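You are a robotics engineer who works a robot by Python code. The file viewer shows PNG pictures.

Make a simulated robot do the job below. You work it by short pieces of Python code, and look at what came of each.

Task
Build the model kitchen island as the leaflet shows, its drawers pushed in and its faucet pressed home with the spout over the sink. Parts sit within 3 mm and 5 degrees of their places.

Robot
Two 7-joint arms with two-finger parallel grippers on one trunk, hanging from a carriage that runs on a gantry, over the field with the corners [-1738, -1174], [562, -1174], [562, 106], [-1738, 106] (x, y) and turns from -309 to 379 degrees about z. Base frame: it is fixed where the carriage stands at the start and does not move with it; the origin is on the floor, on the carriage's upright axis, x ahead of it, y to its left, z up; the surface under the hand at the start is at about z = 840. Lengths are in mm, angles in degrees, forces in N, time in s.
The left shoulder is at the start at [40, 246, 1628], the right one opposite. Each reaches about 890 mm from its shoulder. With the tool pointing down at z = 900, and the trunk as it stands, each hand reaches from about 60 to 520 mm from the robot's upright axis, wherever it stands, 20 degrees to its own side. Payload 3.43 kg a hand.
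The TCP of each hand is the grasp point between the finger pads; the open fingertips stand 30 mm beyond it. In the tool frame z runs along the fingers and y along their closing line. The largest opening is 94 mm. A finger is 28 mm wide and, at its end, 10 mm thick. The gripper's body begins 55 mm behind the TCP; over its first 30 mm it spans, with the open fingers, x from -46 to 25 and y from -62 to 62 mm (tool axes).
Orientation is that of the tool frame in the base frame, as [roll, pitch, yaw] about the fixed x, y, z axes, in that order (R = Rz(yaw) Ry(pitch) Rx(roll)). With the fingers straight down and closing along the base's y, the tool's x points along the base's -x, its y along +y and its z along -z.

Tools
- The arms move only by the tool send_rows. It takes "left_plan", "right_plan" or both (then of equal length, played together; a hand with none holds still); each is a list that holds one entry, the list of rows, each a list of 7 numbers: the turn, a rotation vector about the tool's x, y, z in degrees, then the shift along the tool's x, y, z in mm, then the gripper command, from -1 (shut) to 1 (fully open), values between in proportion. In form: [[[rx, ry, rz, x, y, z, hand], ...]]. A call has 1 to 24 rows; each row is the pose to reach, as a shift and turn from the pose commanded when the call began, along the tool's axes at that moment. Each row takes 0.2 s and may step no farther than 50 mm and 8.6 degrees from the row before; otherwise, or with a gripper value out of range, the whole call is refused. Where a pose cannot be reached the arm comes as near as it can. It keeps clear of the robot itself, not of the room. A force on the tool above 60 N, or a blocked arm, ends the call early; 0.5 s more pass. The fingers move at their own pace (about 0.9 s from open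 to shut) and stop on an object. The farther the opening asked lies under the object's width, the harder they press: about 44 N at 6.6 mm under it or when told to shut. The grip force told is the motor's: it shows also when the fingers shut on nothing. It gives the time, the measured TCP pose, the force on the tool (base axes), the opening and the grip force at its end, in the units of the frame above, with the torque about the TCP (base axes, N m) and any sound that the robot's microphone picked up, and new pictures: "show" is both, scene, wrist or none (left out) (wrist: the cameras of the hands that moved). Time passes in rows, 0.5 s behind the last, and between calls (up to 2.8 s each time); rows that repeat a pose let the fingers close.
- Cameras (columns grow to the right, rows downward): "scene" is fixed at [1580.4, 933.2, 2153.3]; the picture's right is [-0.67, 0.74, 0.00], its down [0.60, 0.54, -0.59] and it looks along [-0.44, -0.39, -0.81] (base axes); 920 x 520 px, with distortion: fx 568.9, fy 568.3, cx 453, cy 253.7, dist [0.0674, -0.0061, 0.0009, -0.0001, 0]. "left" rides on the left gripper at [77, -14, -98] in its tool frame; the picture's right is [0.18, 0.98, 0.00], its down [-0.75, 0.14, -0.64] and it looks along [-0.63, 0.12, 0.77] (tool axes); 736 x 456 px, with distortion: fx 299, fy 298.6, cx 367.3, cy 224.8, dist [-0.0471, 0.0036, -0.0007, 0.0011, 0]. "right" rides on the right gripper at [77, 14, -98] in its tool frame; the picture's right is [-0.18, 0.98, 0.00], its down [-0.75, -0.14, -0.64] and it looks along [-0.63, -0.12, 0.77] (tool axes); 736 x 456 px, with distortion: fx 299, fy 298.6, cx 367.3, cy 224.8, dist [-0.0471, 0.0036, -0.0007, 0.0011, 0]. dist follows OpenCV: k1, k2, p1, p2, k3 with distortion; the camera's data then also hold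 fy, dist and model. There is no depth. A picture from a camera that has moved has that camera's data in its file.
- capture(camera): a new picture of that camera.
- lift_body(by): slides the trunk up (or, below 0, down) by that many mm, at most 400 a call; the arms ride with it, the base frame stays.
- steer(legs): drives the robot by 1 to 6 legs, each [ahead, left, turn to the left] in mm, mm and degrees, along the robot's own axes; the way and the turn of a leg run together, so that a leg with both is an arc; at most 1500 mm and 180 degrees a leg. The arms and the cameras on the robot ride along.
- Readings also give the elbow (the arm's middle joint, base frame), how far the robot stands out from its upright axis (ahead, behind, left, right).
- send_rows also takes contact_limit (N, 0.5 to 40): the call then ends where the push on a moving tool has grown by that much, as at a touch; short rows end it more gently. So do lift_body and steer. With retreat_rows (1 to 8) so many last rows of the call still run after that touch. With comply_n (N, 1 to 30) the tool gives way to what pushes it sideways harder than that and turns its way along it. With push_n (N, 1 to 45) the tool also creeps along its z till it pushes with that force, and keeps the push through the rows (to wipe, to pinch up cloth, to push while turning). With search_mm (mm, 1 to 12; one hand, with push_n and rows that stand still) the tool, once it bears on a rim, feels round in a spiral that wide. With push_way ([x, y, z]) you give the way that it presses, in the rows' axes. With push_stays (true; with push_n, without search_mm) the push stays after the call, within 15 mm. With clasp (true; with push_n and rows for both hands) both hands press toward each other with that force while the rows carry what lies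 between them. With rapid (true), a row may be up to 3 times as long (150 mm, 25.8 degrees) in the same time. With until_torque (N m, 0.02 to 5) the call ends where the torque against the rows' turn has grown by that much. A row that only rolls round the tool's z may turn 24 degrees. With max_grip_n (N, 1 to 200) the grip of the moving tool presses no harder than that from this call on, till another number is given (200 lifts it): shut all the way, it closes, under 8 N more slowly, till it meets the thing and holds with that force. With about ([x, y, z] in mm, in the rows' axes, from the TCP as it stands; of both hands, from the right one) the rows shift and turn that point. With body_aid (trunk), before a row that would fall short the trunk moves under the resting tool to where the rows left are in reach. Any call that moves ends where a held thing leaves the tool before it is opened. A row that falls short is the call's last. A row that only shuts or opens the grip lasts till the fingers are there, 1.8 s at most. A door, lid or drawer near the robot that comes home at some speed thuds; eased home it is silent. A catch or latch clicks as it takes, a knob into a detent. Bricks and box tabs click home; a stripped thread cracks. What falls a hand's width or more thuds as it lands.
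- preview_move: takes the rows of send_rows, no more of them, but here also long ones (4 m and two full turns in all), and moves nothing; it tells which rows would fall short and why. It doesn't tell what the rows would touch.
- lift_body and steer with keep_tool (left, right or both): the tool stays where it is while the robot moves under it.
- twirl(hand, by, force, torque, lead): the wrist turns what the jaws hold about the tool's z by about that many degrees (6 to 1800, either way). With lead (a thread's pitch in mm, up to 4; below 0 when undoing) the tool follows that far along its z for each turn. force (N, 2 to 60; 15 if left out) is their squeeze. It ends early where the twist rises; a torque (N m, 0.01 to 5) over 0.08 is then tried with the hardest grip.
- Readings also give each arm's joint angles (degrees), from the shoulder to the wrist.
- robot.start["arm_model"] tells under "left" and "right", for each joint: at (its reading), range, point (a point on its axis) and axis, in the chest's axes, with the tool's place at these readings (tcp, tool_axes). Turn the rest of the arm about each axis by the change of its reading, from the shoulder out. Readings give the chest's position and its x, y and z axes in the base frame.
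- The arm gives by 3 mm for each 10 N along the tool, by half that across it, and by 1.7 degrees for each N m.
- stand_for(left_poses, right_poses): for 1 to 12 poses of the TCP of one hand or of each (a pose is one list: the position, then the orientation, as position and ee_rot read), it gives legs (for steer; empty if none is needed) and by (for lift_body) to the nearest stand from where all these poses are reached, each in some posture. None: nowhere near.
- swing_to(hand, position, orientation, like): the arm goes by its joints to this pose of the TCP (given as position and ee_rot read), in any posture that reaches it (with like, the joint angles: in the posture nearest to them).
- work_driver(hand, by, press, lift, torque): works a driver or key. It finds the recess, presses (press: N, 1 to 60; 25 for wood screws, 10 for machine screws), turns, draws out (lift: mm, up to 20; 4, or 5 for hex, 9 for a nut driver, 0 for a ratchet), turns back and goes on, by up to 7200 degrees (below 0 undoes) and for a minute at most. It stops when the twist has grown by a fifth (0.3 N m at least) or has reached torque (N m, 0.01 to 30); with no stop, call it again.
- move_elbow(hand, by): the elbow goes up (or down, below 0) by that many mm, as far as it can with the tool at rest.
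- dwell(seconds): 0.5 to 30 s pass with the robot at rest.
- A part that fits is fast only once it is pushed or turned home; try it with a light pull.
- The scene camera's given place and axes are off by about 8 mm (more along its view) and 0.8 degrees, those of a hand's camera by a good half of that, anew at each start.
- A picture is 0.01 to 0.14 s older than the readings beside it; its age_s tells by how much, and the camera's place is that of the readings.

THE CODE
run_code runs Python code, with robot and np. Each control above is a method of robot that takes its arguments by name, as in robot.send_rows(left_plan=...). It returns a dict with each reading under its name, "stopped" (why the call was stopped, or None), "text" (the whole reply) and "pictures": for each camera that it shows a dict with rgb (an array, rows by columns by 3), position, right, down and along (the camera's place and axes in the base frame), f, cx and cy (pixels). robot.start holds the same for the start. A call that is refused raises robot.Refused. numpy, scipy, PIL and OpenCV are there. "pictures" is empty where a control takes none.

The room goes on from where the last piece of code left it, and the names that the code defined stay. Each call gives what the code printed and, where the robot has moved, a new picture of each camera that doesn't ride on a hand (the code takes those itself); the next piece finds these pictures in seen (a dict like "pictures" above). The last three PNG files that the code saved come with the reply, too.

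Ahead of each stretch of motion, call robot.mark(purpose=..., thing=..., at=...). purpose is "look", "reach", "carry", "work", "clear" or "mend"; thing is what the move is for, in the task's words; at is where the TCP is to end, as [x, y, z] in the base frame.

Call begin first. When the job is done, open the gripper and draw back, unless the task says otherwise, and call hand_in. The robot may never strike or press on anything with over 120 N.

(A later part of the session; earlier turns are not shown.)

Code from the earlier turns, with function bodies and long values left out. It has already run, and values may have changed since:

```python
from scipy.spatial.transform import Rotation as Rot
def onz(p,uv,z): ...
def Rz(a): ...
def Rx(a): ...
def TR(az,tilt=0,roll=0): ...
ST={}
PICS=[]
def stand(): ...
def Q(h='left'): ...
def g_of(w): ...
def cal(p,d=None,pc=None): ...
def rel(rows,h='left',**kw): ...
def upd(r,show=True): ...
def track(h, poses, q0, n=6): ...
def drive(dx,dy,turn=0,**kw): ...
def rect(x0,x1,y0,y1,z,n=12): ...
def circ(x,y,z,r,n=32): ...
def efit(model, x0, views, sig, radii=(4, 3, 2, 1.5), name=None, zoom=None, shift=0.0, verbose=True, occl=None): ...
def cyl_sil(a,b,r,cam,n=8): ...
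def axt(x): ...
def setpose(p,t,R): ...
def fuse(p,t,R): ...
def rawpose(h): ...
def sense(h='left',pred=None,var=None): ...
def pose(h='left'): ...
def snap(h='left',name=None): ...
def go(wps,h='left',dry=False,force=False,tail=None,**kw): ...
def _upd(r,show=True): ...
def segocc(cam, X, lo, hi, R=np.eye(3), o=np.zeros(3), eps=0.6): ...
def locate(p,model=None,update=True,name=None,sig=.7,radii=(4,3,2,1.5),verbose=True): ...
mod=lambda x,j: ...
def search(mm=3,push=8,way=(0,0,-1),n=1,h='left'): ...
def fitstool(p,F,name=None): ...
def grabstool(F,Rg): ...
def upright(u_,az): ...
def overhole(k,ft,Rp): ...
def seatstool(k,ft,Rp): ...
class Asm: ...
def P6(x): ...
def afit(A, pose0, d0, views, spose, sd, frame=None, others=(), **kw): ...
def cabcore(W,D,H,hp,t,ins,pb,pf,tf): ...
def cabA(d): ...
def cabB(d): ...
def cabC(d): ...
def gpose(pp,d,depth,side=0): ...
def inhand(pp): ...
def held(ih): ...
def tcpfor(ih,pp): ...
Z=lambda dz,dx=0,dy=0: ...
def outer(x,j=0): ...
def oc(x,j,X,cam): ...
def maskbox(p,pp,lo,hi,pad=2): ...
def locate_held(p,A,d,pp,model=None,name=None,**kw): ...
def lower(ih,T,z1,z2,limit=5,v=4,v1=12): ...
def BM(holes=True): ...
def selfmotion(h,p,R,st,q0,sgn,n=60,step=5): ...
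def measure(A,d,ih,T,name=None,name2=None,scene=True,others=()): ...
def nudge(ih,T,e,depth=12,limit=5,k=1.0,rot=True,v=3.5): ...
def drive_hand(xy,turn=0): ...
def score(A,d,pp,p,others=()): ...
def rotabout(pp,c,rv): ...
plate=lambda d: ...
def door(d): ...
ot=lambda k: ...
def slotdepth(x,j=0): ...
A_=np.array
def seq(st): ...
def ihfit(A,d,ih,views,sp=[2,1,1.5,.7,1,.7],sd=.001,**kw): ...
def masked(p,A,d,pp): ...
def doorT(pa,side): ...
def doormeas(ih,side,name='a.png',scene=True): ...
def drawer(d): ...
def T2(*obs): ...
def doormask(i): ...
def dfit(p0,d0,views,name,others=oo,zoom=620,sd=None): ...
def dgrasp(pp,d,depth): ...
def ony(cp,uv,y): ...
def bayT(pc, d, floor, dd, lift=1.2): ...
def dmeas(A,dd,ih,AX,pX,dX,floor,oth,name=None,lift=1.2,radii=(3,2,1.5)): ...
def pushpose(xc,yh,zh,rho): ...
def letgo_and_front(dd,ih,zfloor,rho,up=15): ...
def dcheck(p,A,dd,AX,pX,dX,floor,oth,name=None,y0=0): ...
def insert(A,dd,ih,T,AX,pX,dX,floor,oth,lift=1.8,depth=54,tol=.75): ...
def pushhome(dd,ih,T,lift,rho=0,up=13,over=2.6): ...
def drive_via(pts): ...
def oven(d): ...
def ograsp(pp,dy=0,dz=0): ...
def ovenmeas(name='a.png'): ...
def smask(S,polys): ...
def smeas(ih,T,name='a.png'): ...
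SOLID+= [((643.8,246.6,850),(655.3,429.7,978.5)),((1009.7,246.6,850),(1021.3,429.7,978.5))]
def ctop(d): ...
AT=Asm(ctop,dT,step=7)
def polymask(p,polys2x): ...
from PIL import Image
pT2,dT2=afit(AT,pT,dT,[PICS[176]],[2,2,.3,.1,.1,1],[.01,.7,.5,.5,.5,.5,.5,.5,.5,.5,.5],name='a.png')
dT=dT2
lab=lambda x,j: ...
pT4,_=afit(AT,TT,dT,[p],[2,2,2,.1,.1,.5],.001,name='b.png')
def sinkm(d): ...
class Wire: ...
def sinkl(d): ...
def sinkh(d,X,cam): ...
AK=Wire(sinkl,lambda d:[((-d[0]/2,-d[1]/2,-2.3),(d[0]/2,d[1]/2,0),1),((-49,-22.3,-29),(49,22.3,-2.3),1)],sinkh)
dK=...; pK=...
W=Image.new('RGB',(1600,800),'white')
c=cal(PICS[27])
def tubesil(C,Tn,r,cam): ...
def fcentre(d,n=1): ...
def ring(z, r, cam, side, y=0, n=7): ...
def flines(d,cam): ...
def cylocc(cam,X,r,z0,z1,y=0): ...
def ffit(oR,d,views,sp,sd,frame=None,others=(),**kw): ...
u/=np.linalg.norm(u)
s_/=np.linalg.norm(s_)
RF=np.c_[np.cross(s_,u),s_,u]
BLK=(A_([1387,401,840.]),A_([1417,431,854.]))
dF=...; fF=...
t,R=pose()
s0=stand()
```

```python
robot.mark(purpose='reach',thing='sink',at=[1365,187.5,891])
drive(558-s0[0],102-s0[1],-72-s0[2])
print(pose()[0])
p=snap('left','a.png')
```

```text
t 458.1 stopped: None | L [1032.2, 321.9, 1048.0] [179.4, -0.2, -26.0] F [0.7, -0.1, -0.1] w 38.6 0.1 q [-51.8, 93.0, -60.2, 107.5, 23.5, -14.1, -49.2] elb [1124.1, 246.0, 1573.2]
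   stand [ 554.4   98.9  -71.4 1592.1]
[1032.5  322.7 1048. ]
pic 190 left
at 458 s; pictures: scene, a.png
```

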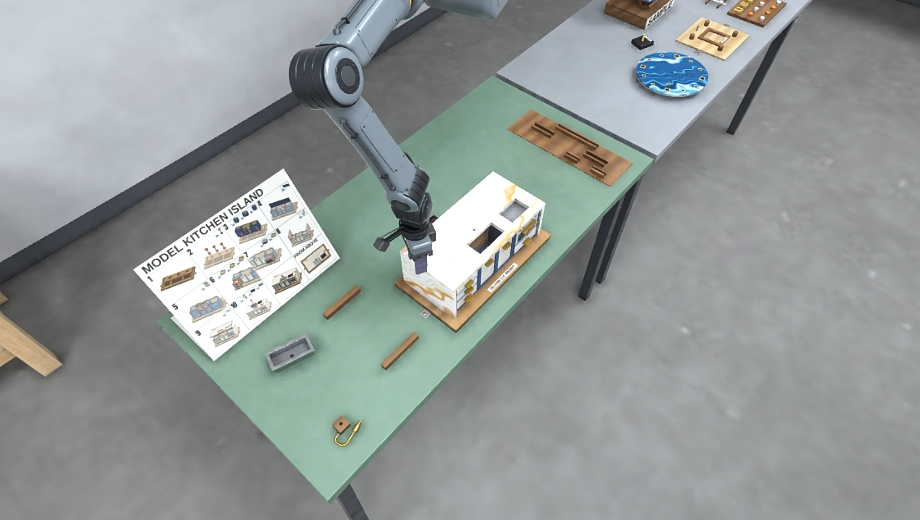

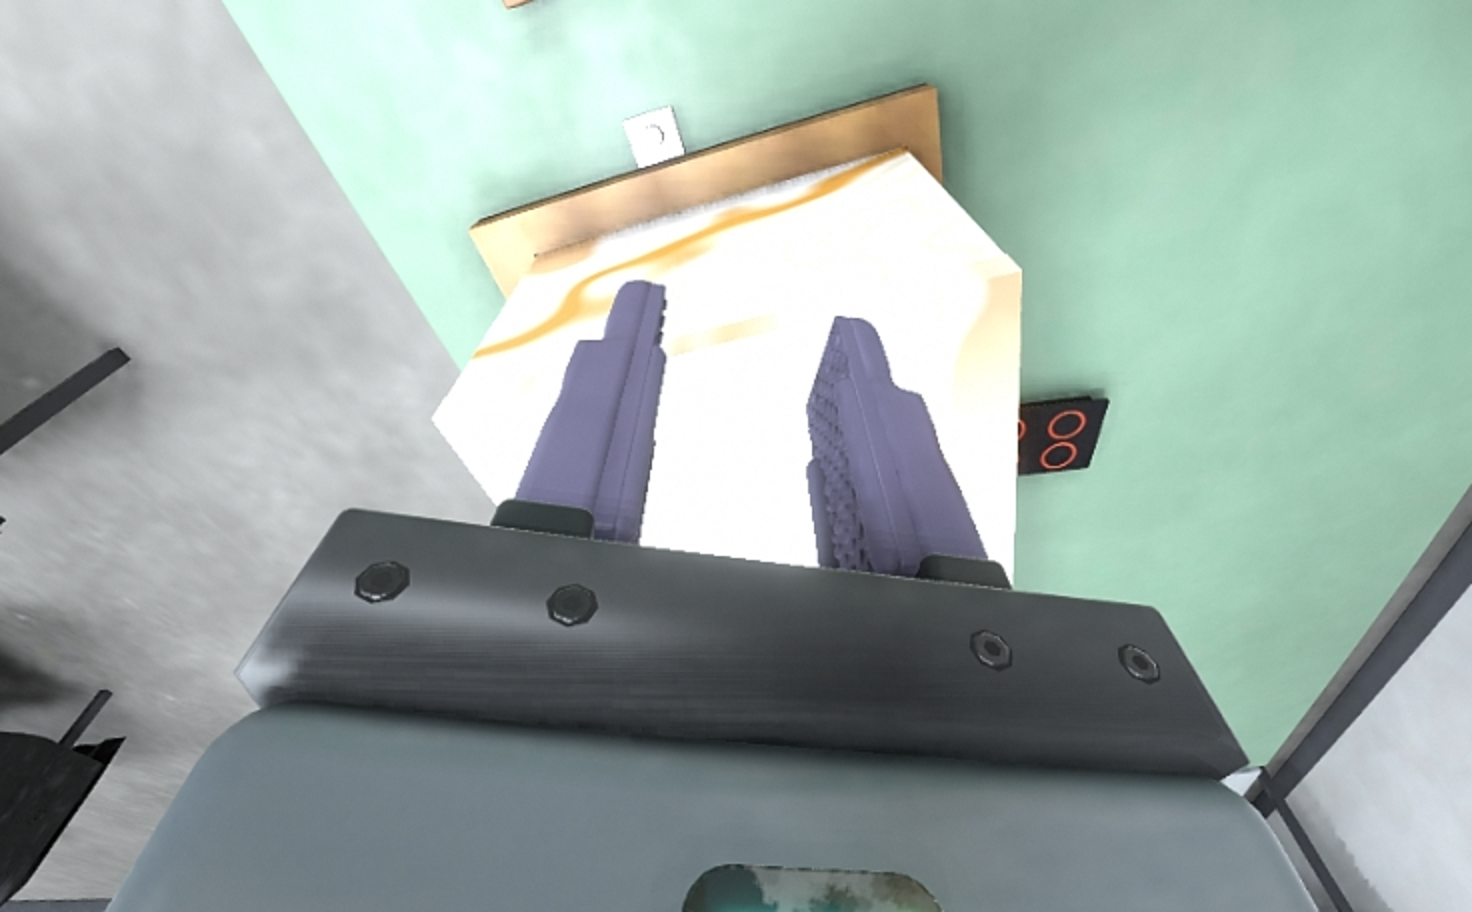

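```python
p=PICS[190]
print(SOLID[-2:])
SOLID.append((A_([642,246.3,979]),A_([1022,430,992])))
locate(p,BM(False))
pT5,_=afit(AT,A_([832.2,338.1,980,0,0,0]),dT,[p],[1,1,2,.05,.05,.1],.001,name='a.png')
W=Image.new('RGB',(1600,800),'white')
W.paste(Image.fromarray(p['rgb']).crop((470,95,530,155)).resize((800,800),Image.BICUBIC),(0,0))
W.paste(Image.fromarray(p['rgb']).crop((200,165,260,225)).resize((800,800),Image.BICUBIC),(800,0)); W.save('b.png')
ps=snap('scene'); t,R=pose(); oth=[(t+[-70,-80,25],t+[100,80,330]),(t+[-25,-40,-32],t+[25,40,30])]
pS,_=afit(AT,A_([832.3,338.05,980,0,0,0]),dT,[ps],[2,2,.01,.01,.01,.2],.001,radii=(1.5,1.2),others=oth,name='c.png')
```

```text
[((643.8, 246.6, 850), (655.3, 429.7, 978.5)), ((1009.7, 246.6, 850), (1021.3, 429.7, 978.5))]
fit [0.1, -0.2, 0.12, -0.0, -0.0, 0.02]
sd  [0.24, 0.37, 0.55, 0.06, 0.06, 0.05]
views [(45, 0.14, [0.0, -0.0, 0.0])]
fit [831.09, 337.7, 979.91, -0.01, 0.01, 0.04, 380.39, 183.79, 11.66, -150.14, -75.78, 18.6, 67.3, -40.79, 60.14, 22.46, 69.41]
sd  [0.15, 0.22, 0.25, 0.05, 0.05, 0.08, 0.0, 0.0, 0.0, 0.0, 0.0, 0.0, 0.0, 0.0, 0.0, 0.0, 0.0]
views [(31, 0.23, [-0.0, -0.0, -0.0])]
pic 191 scene
fit [832.19, 338.16, 980.0, -0.0, 0.0, 0.14, 380.39, 183.79, 11.66, -150.14, -75.78, 18.6, 67.3, -40.79, 60.14, 22.46, 69.41]
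sd  [0.25, 0.15, 0.01, 0.01, 0.01, 0.08, 0.0, 0.0, 0.0, 0.0, 0.0, 0.0, 0.0, 0.0, 0.0, 0.0, 0.0]
views [(199, 0.16, [-0.0, 0.0, 0.0])]
at 458 s; pictures: a.png, b.png, c.png
```

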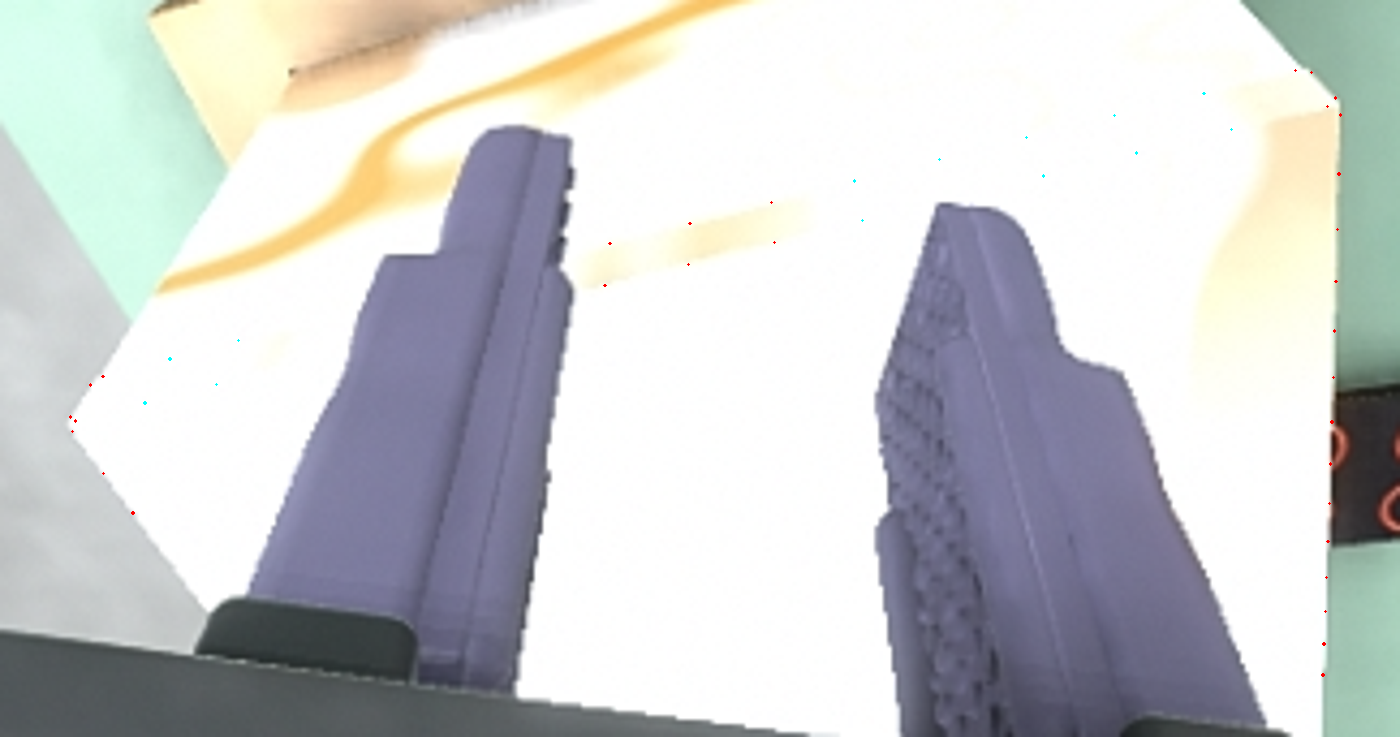

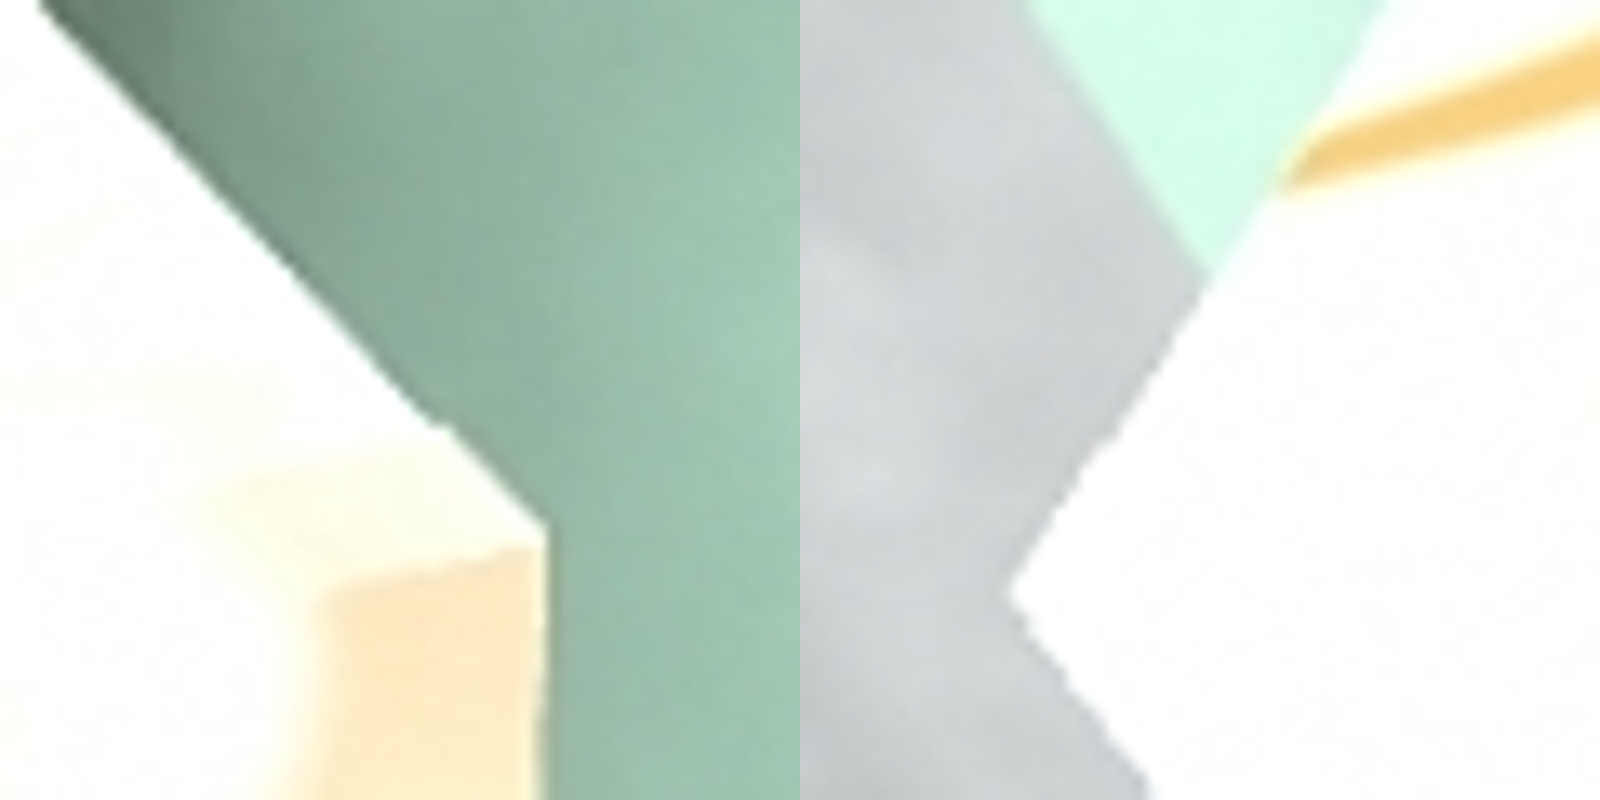

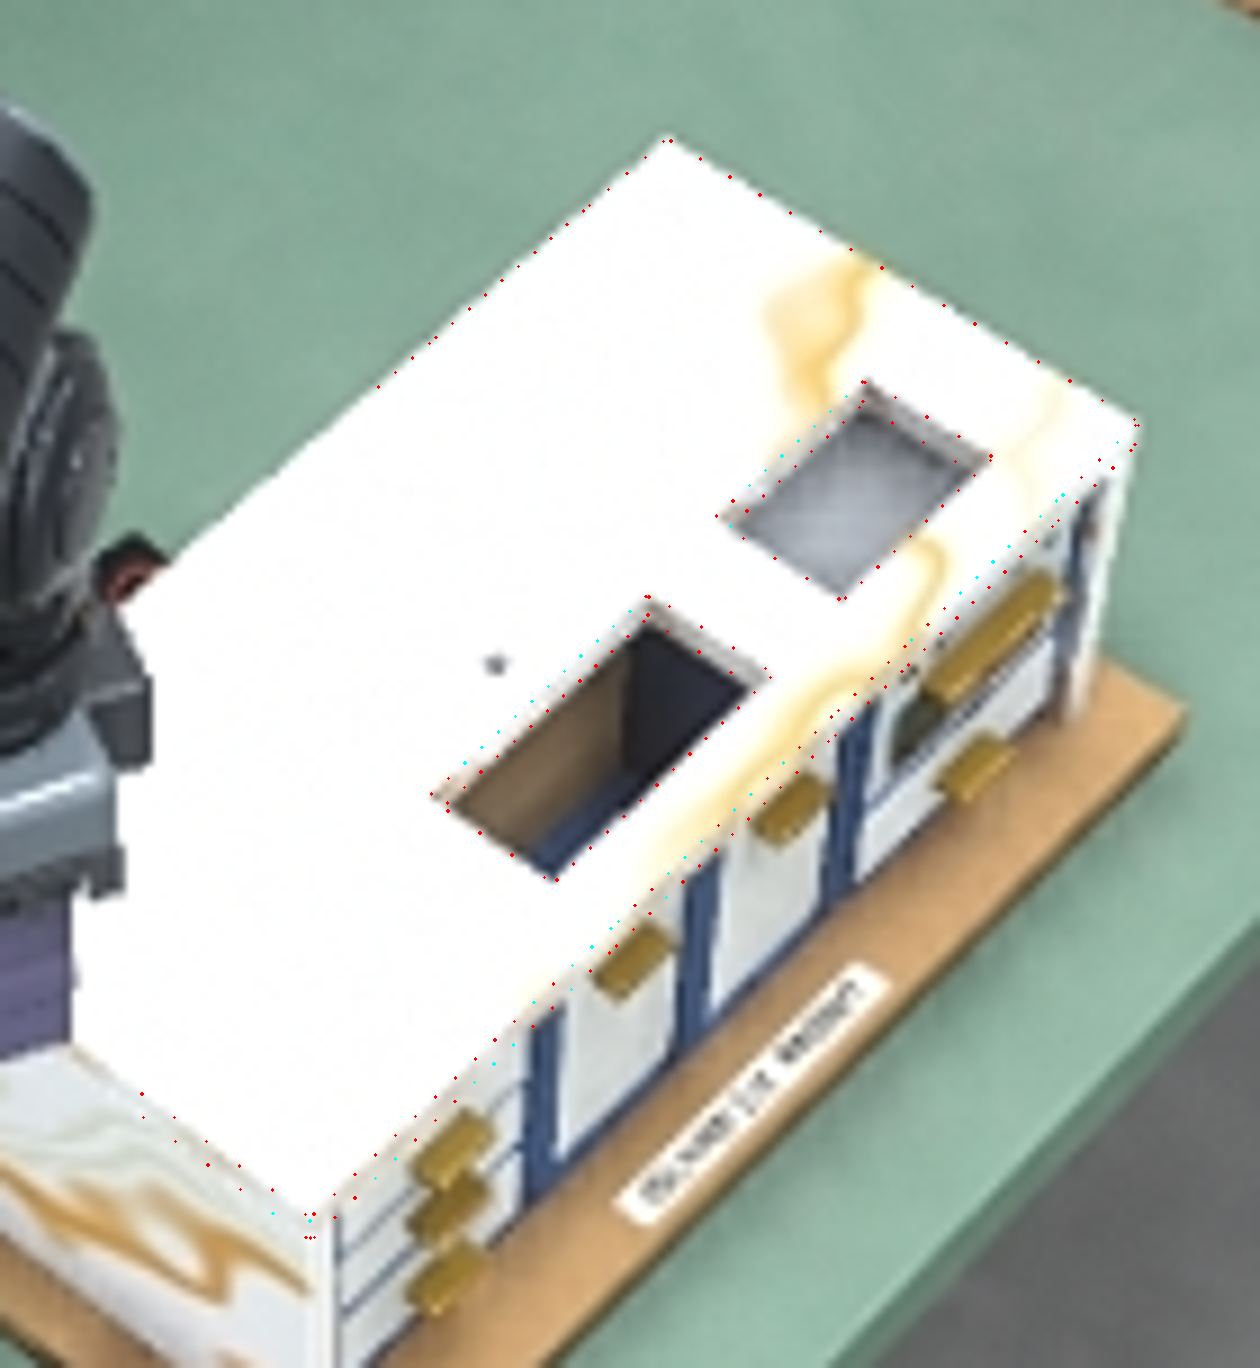

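```python
pTF=A_([831.8,337.9,980,0,0,.05])
s=stand(); dz=s[3]-1440
go([dict(p=[1363,187.5,945+dz],R=TR(-18.5),g=g_of(72))])
upd(robot.lift_body(by=-float(dz))); print(pose()[0],stand())
p=snap('left','a.png')
pK2,dK2=afit(AK,pK,dK,[p],[2,2,1,.05,.05,1],.05,name='b.png',radii=(4,3,2,1.5))
```

```text
t 461.1 stopped: None | L [1362.4, 188.2, 1095.0] [179.7, 0.0, -18.5] F [0.3, 0.0, 0.2] w 72.4 0.0 q [-13.1, 78.4, -23.1, 45.4, -54.9, 15.9, -75.6] elb [1113.7, 236.4, 1511.2]
   est [1363.3  187.9 1096. ] err [ 0.3  0.4 -1.1] [-0.3  0.1  0. ] T [0.03, 0.01, 0.02]
t 463.5 stopped: None | L [1364.4, 188.0, 944.4] [179.7, 0.0, -18.5] F [0.4, 0.5, 0.4] w 72.4 0.0 q [-14.0, 78.8, -22.2, 46.0, -55.0, 15.8, -75.2] elb [1118.1, 239.1, 1358.8]
[1363.8  187.6  944.7] (555.4, 98.9, np.float64(-71.44003449578749), 1439.9)
pic 192 left
fit [1365.19, 187.52, 866.59, -0.02, -0.06, -18.38, 110.13, 55.57, 94.48, 40.18, 24.31, 4.82]
sd  [0.09, 0.04, 0.21, 0.05, 0.05, 0.09, 0.05, 0.05, 0.16, 0.08, 0.05, 0.04]
views [(128, 0.16, [0.0, 0.0, -0.0])]
at 464 s; pictures: scene, a.png, b.png
```

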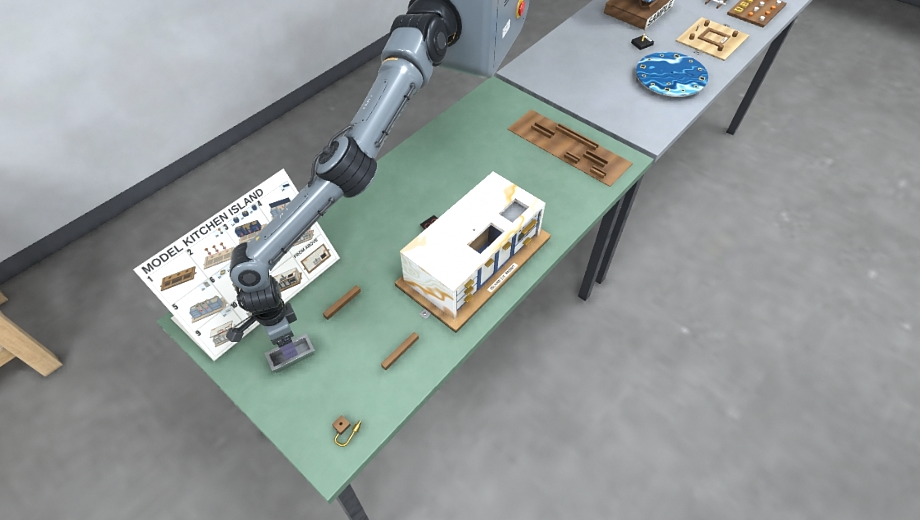

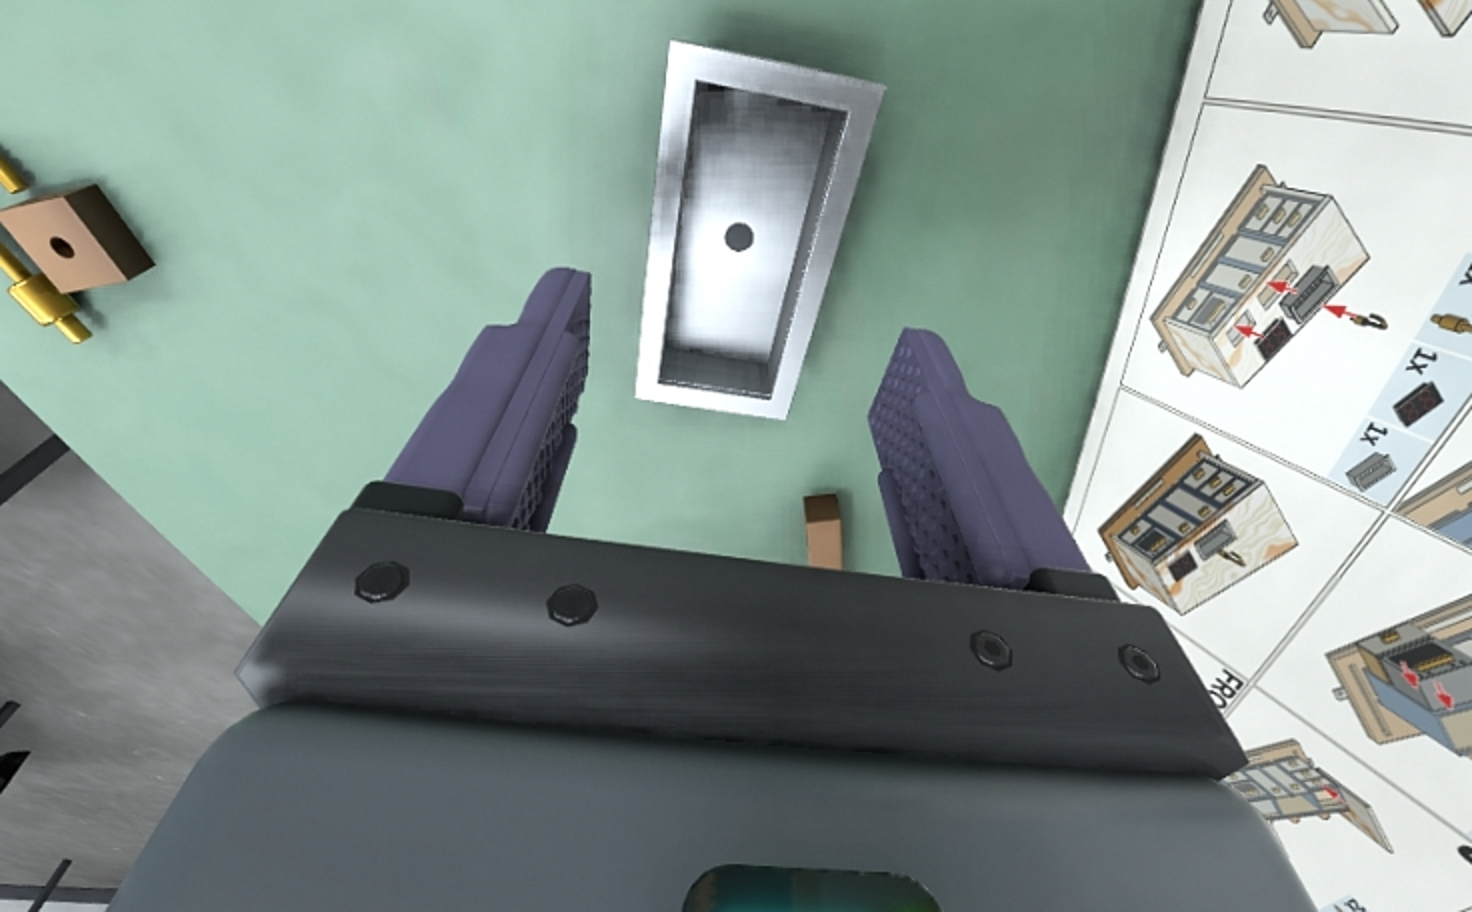

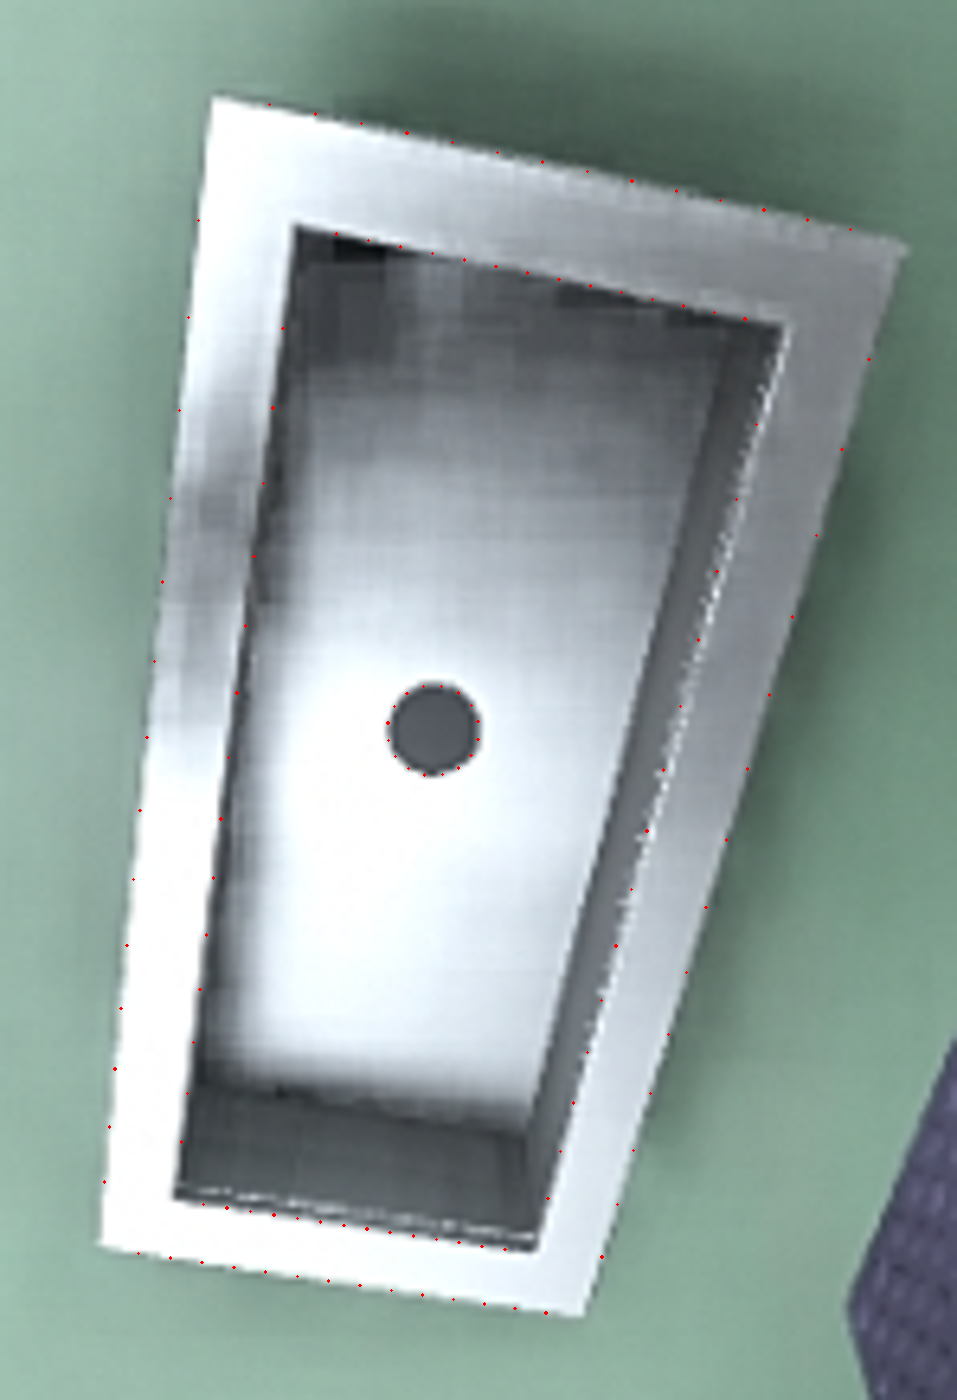

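```python
go([dict(p=[1365.2,187.5,905],R=TR(-18.4),g=g_of(66),v=22),dict(p=[1365.2,187.5,890.3],v=10)])
p=snap('left','a.png')
pK3,dK3=afit(AK,pK2,dK,[p,PICS[192]],[2,2,2,.05,.05,1],.5,name='b.png',radii=(4,3,2,1.5),shift=.7)
pK4,_=afit(AK,pK3,dK3,[p],[2,2,2,.05,.05,1],.01); print(inhand(pK4)[0])
```

```text
t 465.0 stopped: None | L [1366.6, 188.3, 889.1] [-179.8, -0.2, -18.5] F [0.1, 0.0, 0.0] w 66.5 0.1 q [17.6, 66.0, -51.8, 19.6, -55.3, 19.6, -86.8] elb [1104.8, 174.1, 1293.0]
   est [1365.6  188.2  889.8] err [ 0.4  0.7 -0.5] [ 0.1 -0.2 -0.1] T [0.01, 0.01, -0.03]
pic 193 left
fit [1365.75, 187.21, 867.58, -0.04, -0.06, -18.3, 109.5, 55.31, 94.01, 40.22, 24.48, 4.86]
sd  [0.46, 0.53, 0.93, 0.05, 0.05, 0.05, 0.57, 0.29, 0.48, 0.22, 0.22, 0.06]
views [(123, 0.21, [0.2, -0.4, 1.0]), (128, 0.18, [-0.2, 0.3, -0.1])]
fit [1365.98, 186.78, 868.64, -0.04, -0.06, -18.26, 109.5, 55.31, 94.01, 40.22, 24.48, 4.86]
sd  [0.06, 0.04, 0.12, 0.05, 0.05, 0.07, 0.01, 0.01, 0.01, 0.01, 0.01, 0.01]
views [(123, 0.22, [0.0, -0.0, 0.0])]
[ 0.7  1.3 21.2]
at 465 s; pictures: scene, a.png, b.png
```

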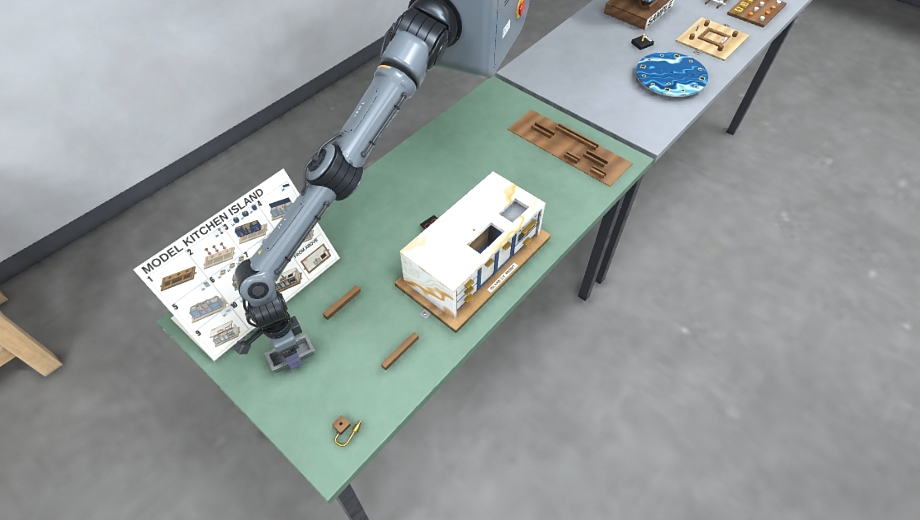

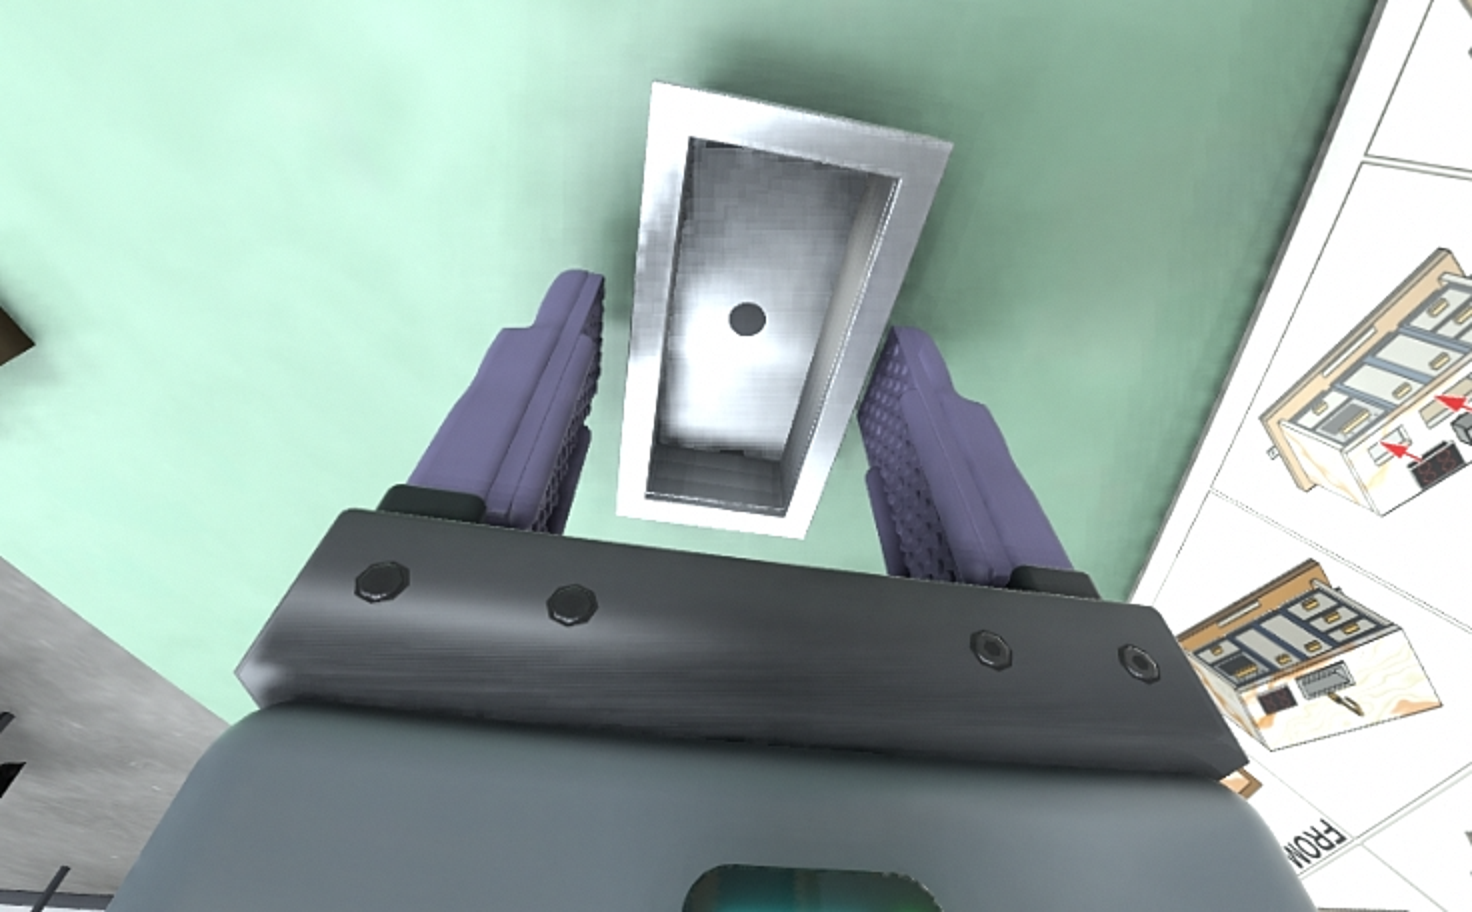

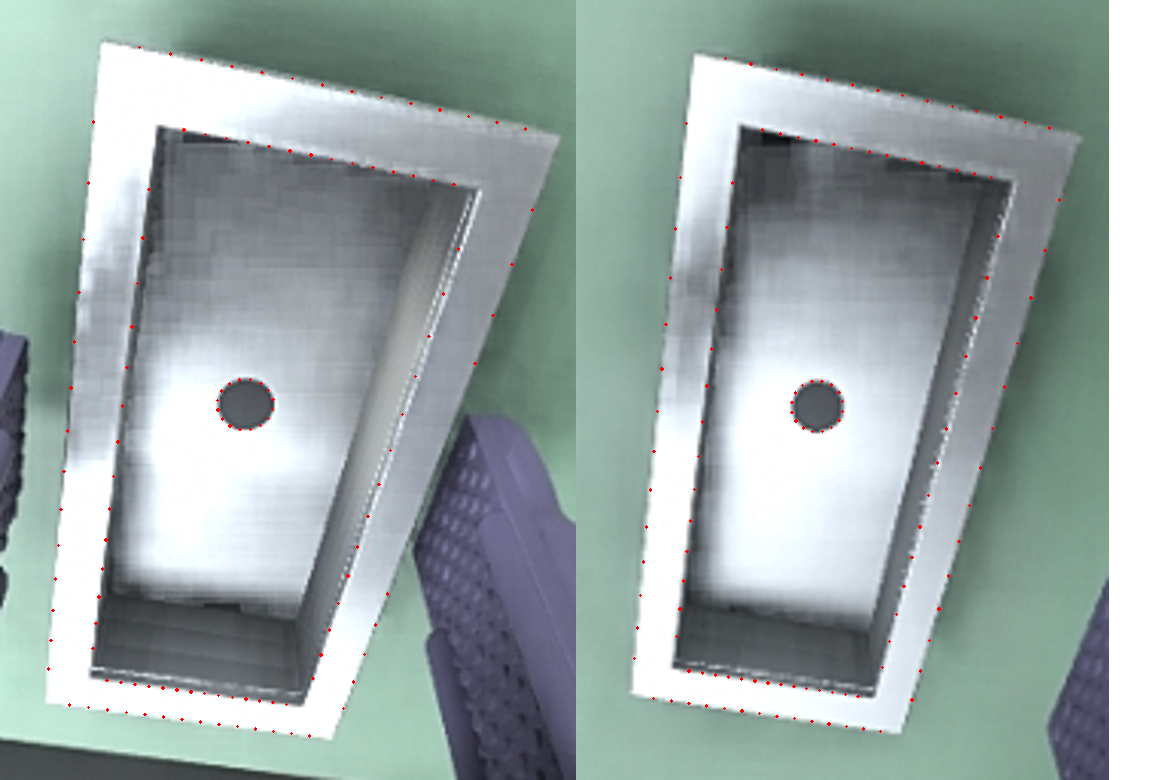

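```python
dK=dK3
rel([[0,0,0,0,0,0,-1]],max_grip_n=25)
assert 50<ST['left_gripper_width']<57
robot.mark(purpose='carry',thing='sink',at=[841.5,383.8,1020])
upd(robot.lift_body(by=175.))
p=snap('left','a.png')
ihK,_=ihfit(AK,dK,(A_([.7,0,21.2]),Rx(180)),[p],sp=[1.5,1.5,1.5,1,1,1],name='b.png'); print(ihK[0],held(ihK))
```

```text
t 466.5 stopped: None | L [1366.7, 188.8, 889.3] [-179.8, -0.2, -18.5] F [0.9, 0.3, 0.0] w 55.6 21.6 q [17.6, 66.0, -51.9, 19.6, -55.3, 19.7, -86.7] elb [1107.2, 173.1, 1294.8]
    left_mean force : [-0.06, -0.23, 0.0]
   T [0.03, 0.0, 0.03]
t 469.1 stopped: None | L [1365.4, 187.2, 1065.9] [-179.8, -0.2, -18.5] F [0.7, -0.4, -1.5] w 55.6 21.9 q [19.2, 65.2, -53.3, 17.5, -55.7, 20.2, -87.7] elb [1105.9, 165.9, 1465.1]
pic 194 left
fit [1366.25, 188.49, 1044.01, -0.32, -0.23, -18.55, 109.5, 55.31, 94.01, 40.22, 24.48, 4.86]
sd  [0.08, 0.05, 0.2, 0.22, 0.16, 0.08, 0.0, 0.0, 0.0, 0.0, 0.0, 0.0]
views [(112, 0.19, [-0.0, 0.0, 0.0])]
[ 0.4 -0.3 21.1] [1366.2  188.5 1044.    -0.3   -0.2  -18.5]
at 469 s; pictures: scene, a.png, b.png
```

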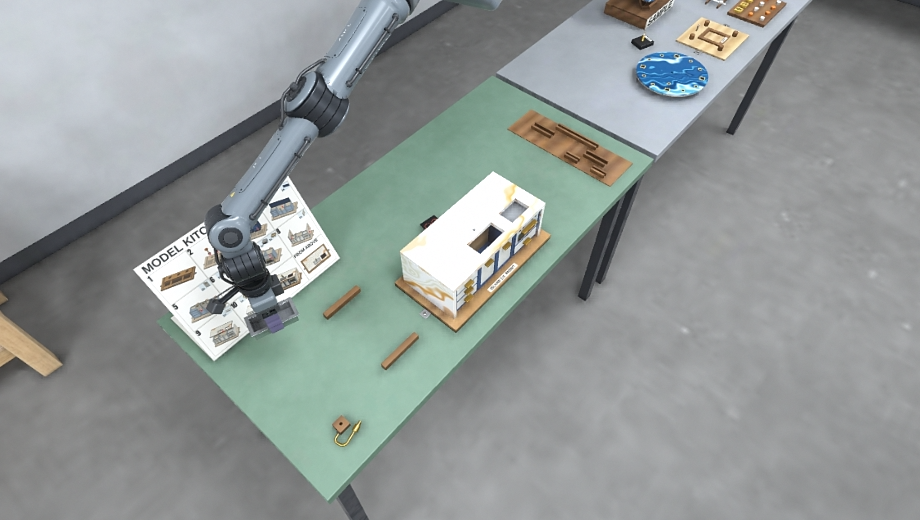

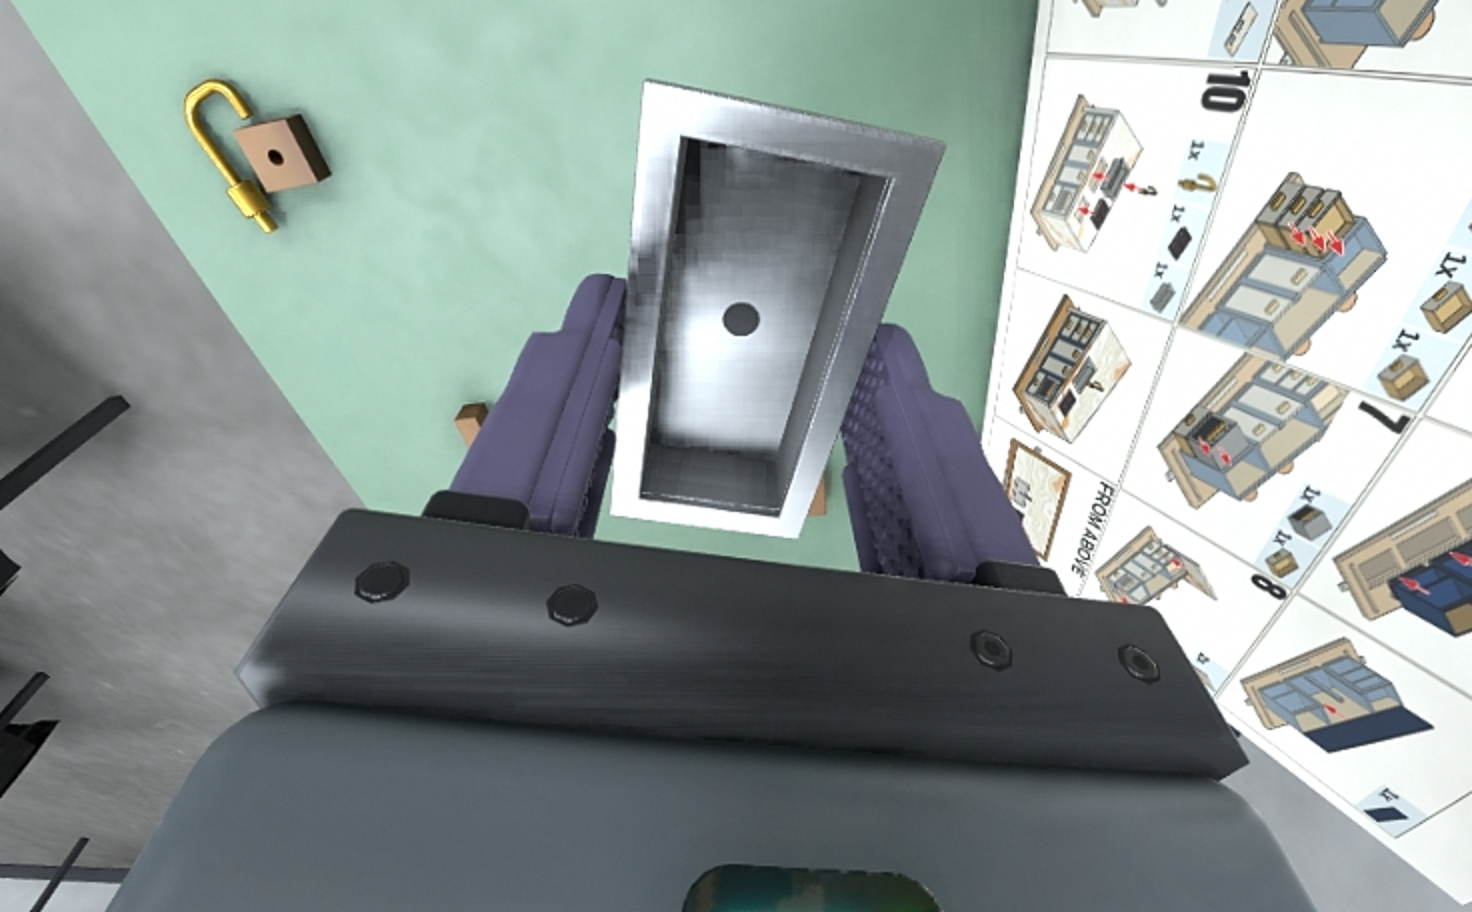

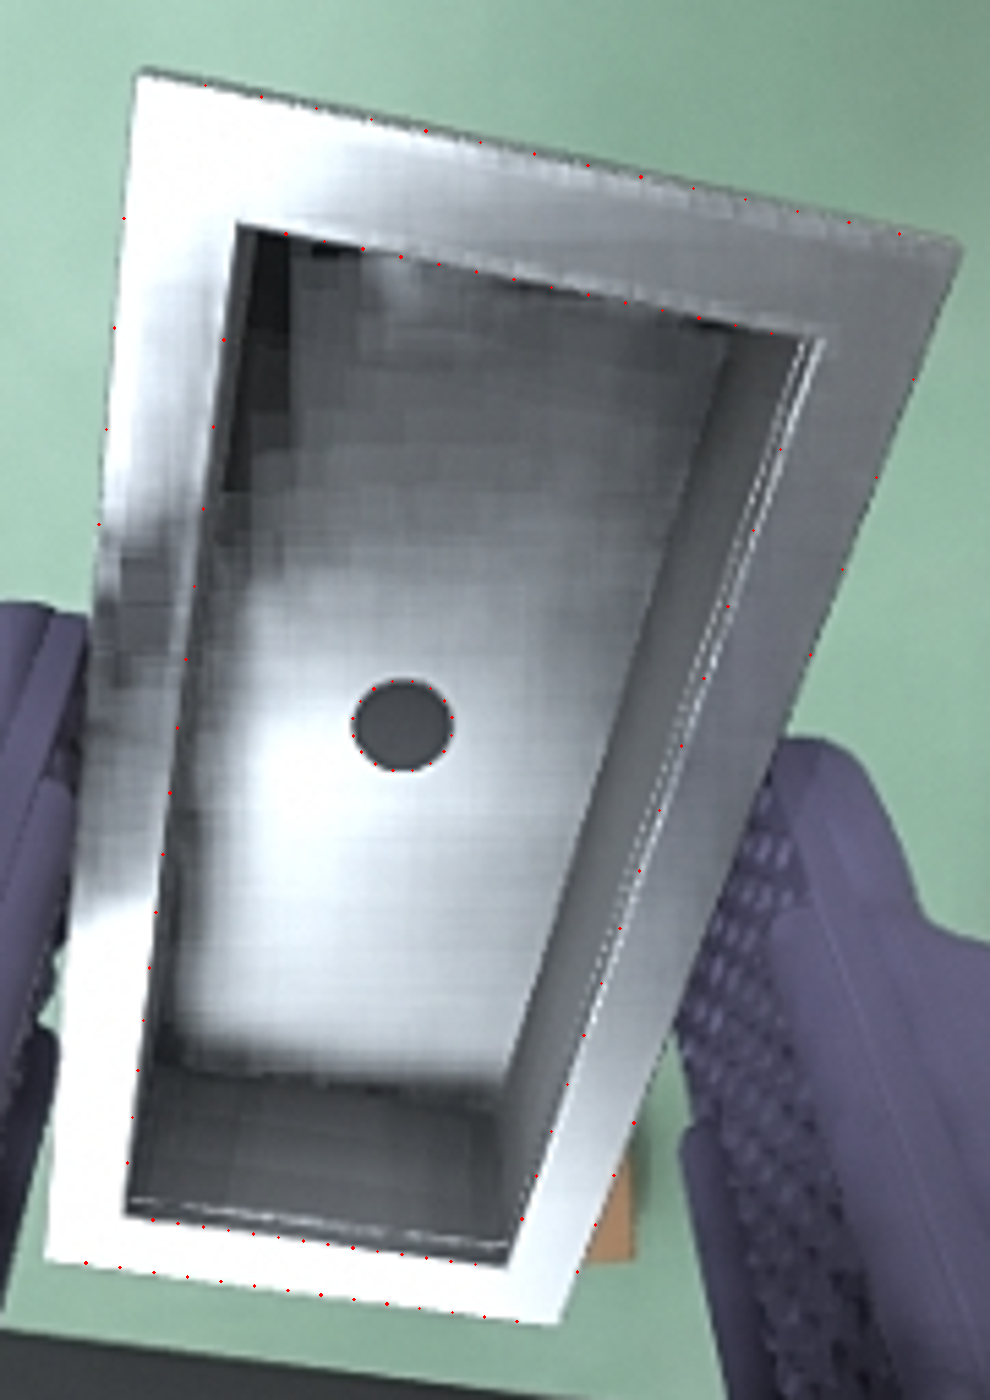

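```python
hs=[]
for i,pp in [(176,pT2),(188,pT4)]:
    o,Rc=P6(pp)
    x=efit(lambda x,j:[circ(x[0],x[1],dT[2],x[2],20)@Rc.T+o],[10,5.5,3.5],[PICS[i]],[2,2,1],verbose=False); hs.append(x); print(x.round(2).tolist())
FH=np.mean(hs,0)
def CM(pp=None):
    o,Rc=P6(pTF if pp is None else pp); L,D,T,hx0,hx1,hy0,hy1,sx0,sx1,sy0,sy1=dT
    return [l@Rc.T+o for l in rect(-L/2,L/2,-D/2,D/2,T,30)+rect(hx0,hx1,hy0,hy1,T,8)+rect(sx0,sx1,sy0,sy1,T,10)+[circ(FH[0],FH[1],T,FH[2],20)]]
o,Rc=P6(pTF); TK=np.r_[o+Rc@A_([(dT[7]+dT[8])/2,(dT[9]+dT[10])/2,dT[2]+2.4]),0,0,.05]; print(TK)
pa,Ra=tcpfor(ihK,TK+Z(50)); pb,Rb=tcpfor(ihK,TK+Z(32))
go([dict(p=pa+[30,-10,0],R=Ra,v=38),dict(p=pb,R=Rb,v=14)])
p=snap('left','a.png')
ihK,_=ihfit(AK,dK,ihK,[p],sp=[1,1,1,.5,.5,.5])
locate_held(p,AK,dK,held(ihK),model=CM(),name='b.png',sig=1.5); e=held(ihK)-TK; print(e.round(2).tolist())
```

```text
[9.91, 5.94, 3.73]
[9.8, 5.93, 3.72]
[841.4 383.8 994.1   0.    0.    0.1]
t 473.9 stopped: None | L [841.0, 381.9, 1048.8] [-179.3, 0.0, -0.1] F [-0.6, -0.3, -1.5] w 55.6 21.6 q [-43.7, 69.0, -81.5, 109.0, 41.6, -30.2, -46.2] elb [1059.8, 332.3, 1505.0]
   est [ 841.4  382.5 1049.1] err [ 0.3 -0.8  1.9] [ 0.2 -0.  -0.1] T [-0.05, -0.01, 0.01]
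pic 195 left
fit [842.23, 383.13, 1027.98, 0.27, 0.11, -0.16, 109.5, 55.31, 94.01, 40.22, 24.48, 4.86]
sd  [0.07, 0.05, 0.21, 0.22, 0.17, 0.08, 0.0, 0.0, 0.0, 0.0, 0.0, 0.0]
views [(111, 0.22, [0.0, -0.0, 0.0])]
fit [-0.0, 0.05, 0.51, -0.01, -0.02, -0.02]
sd  [1.5, 0.13, 0.17, 0.06, 0.06, 0.05]
views [(22, 0.06, [-0.0, 0.0, 0.0])]
[0.79, -0.76, 33.42, 0.28, 0.12, -0.19]
at 474 s; pictures: scene, a.png, b.png
```

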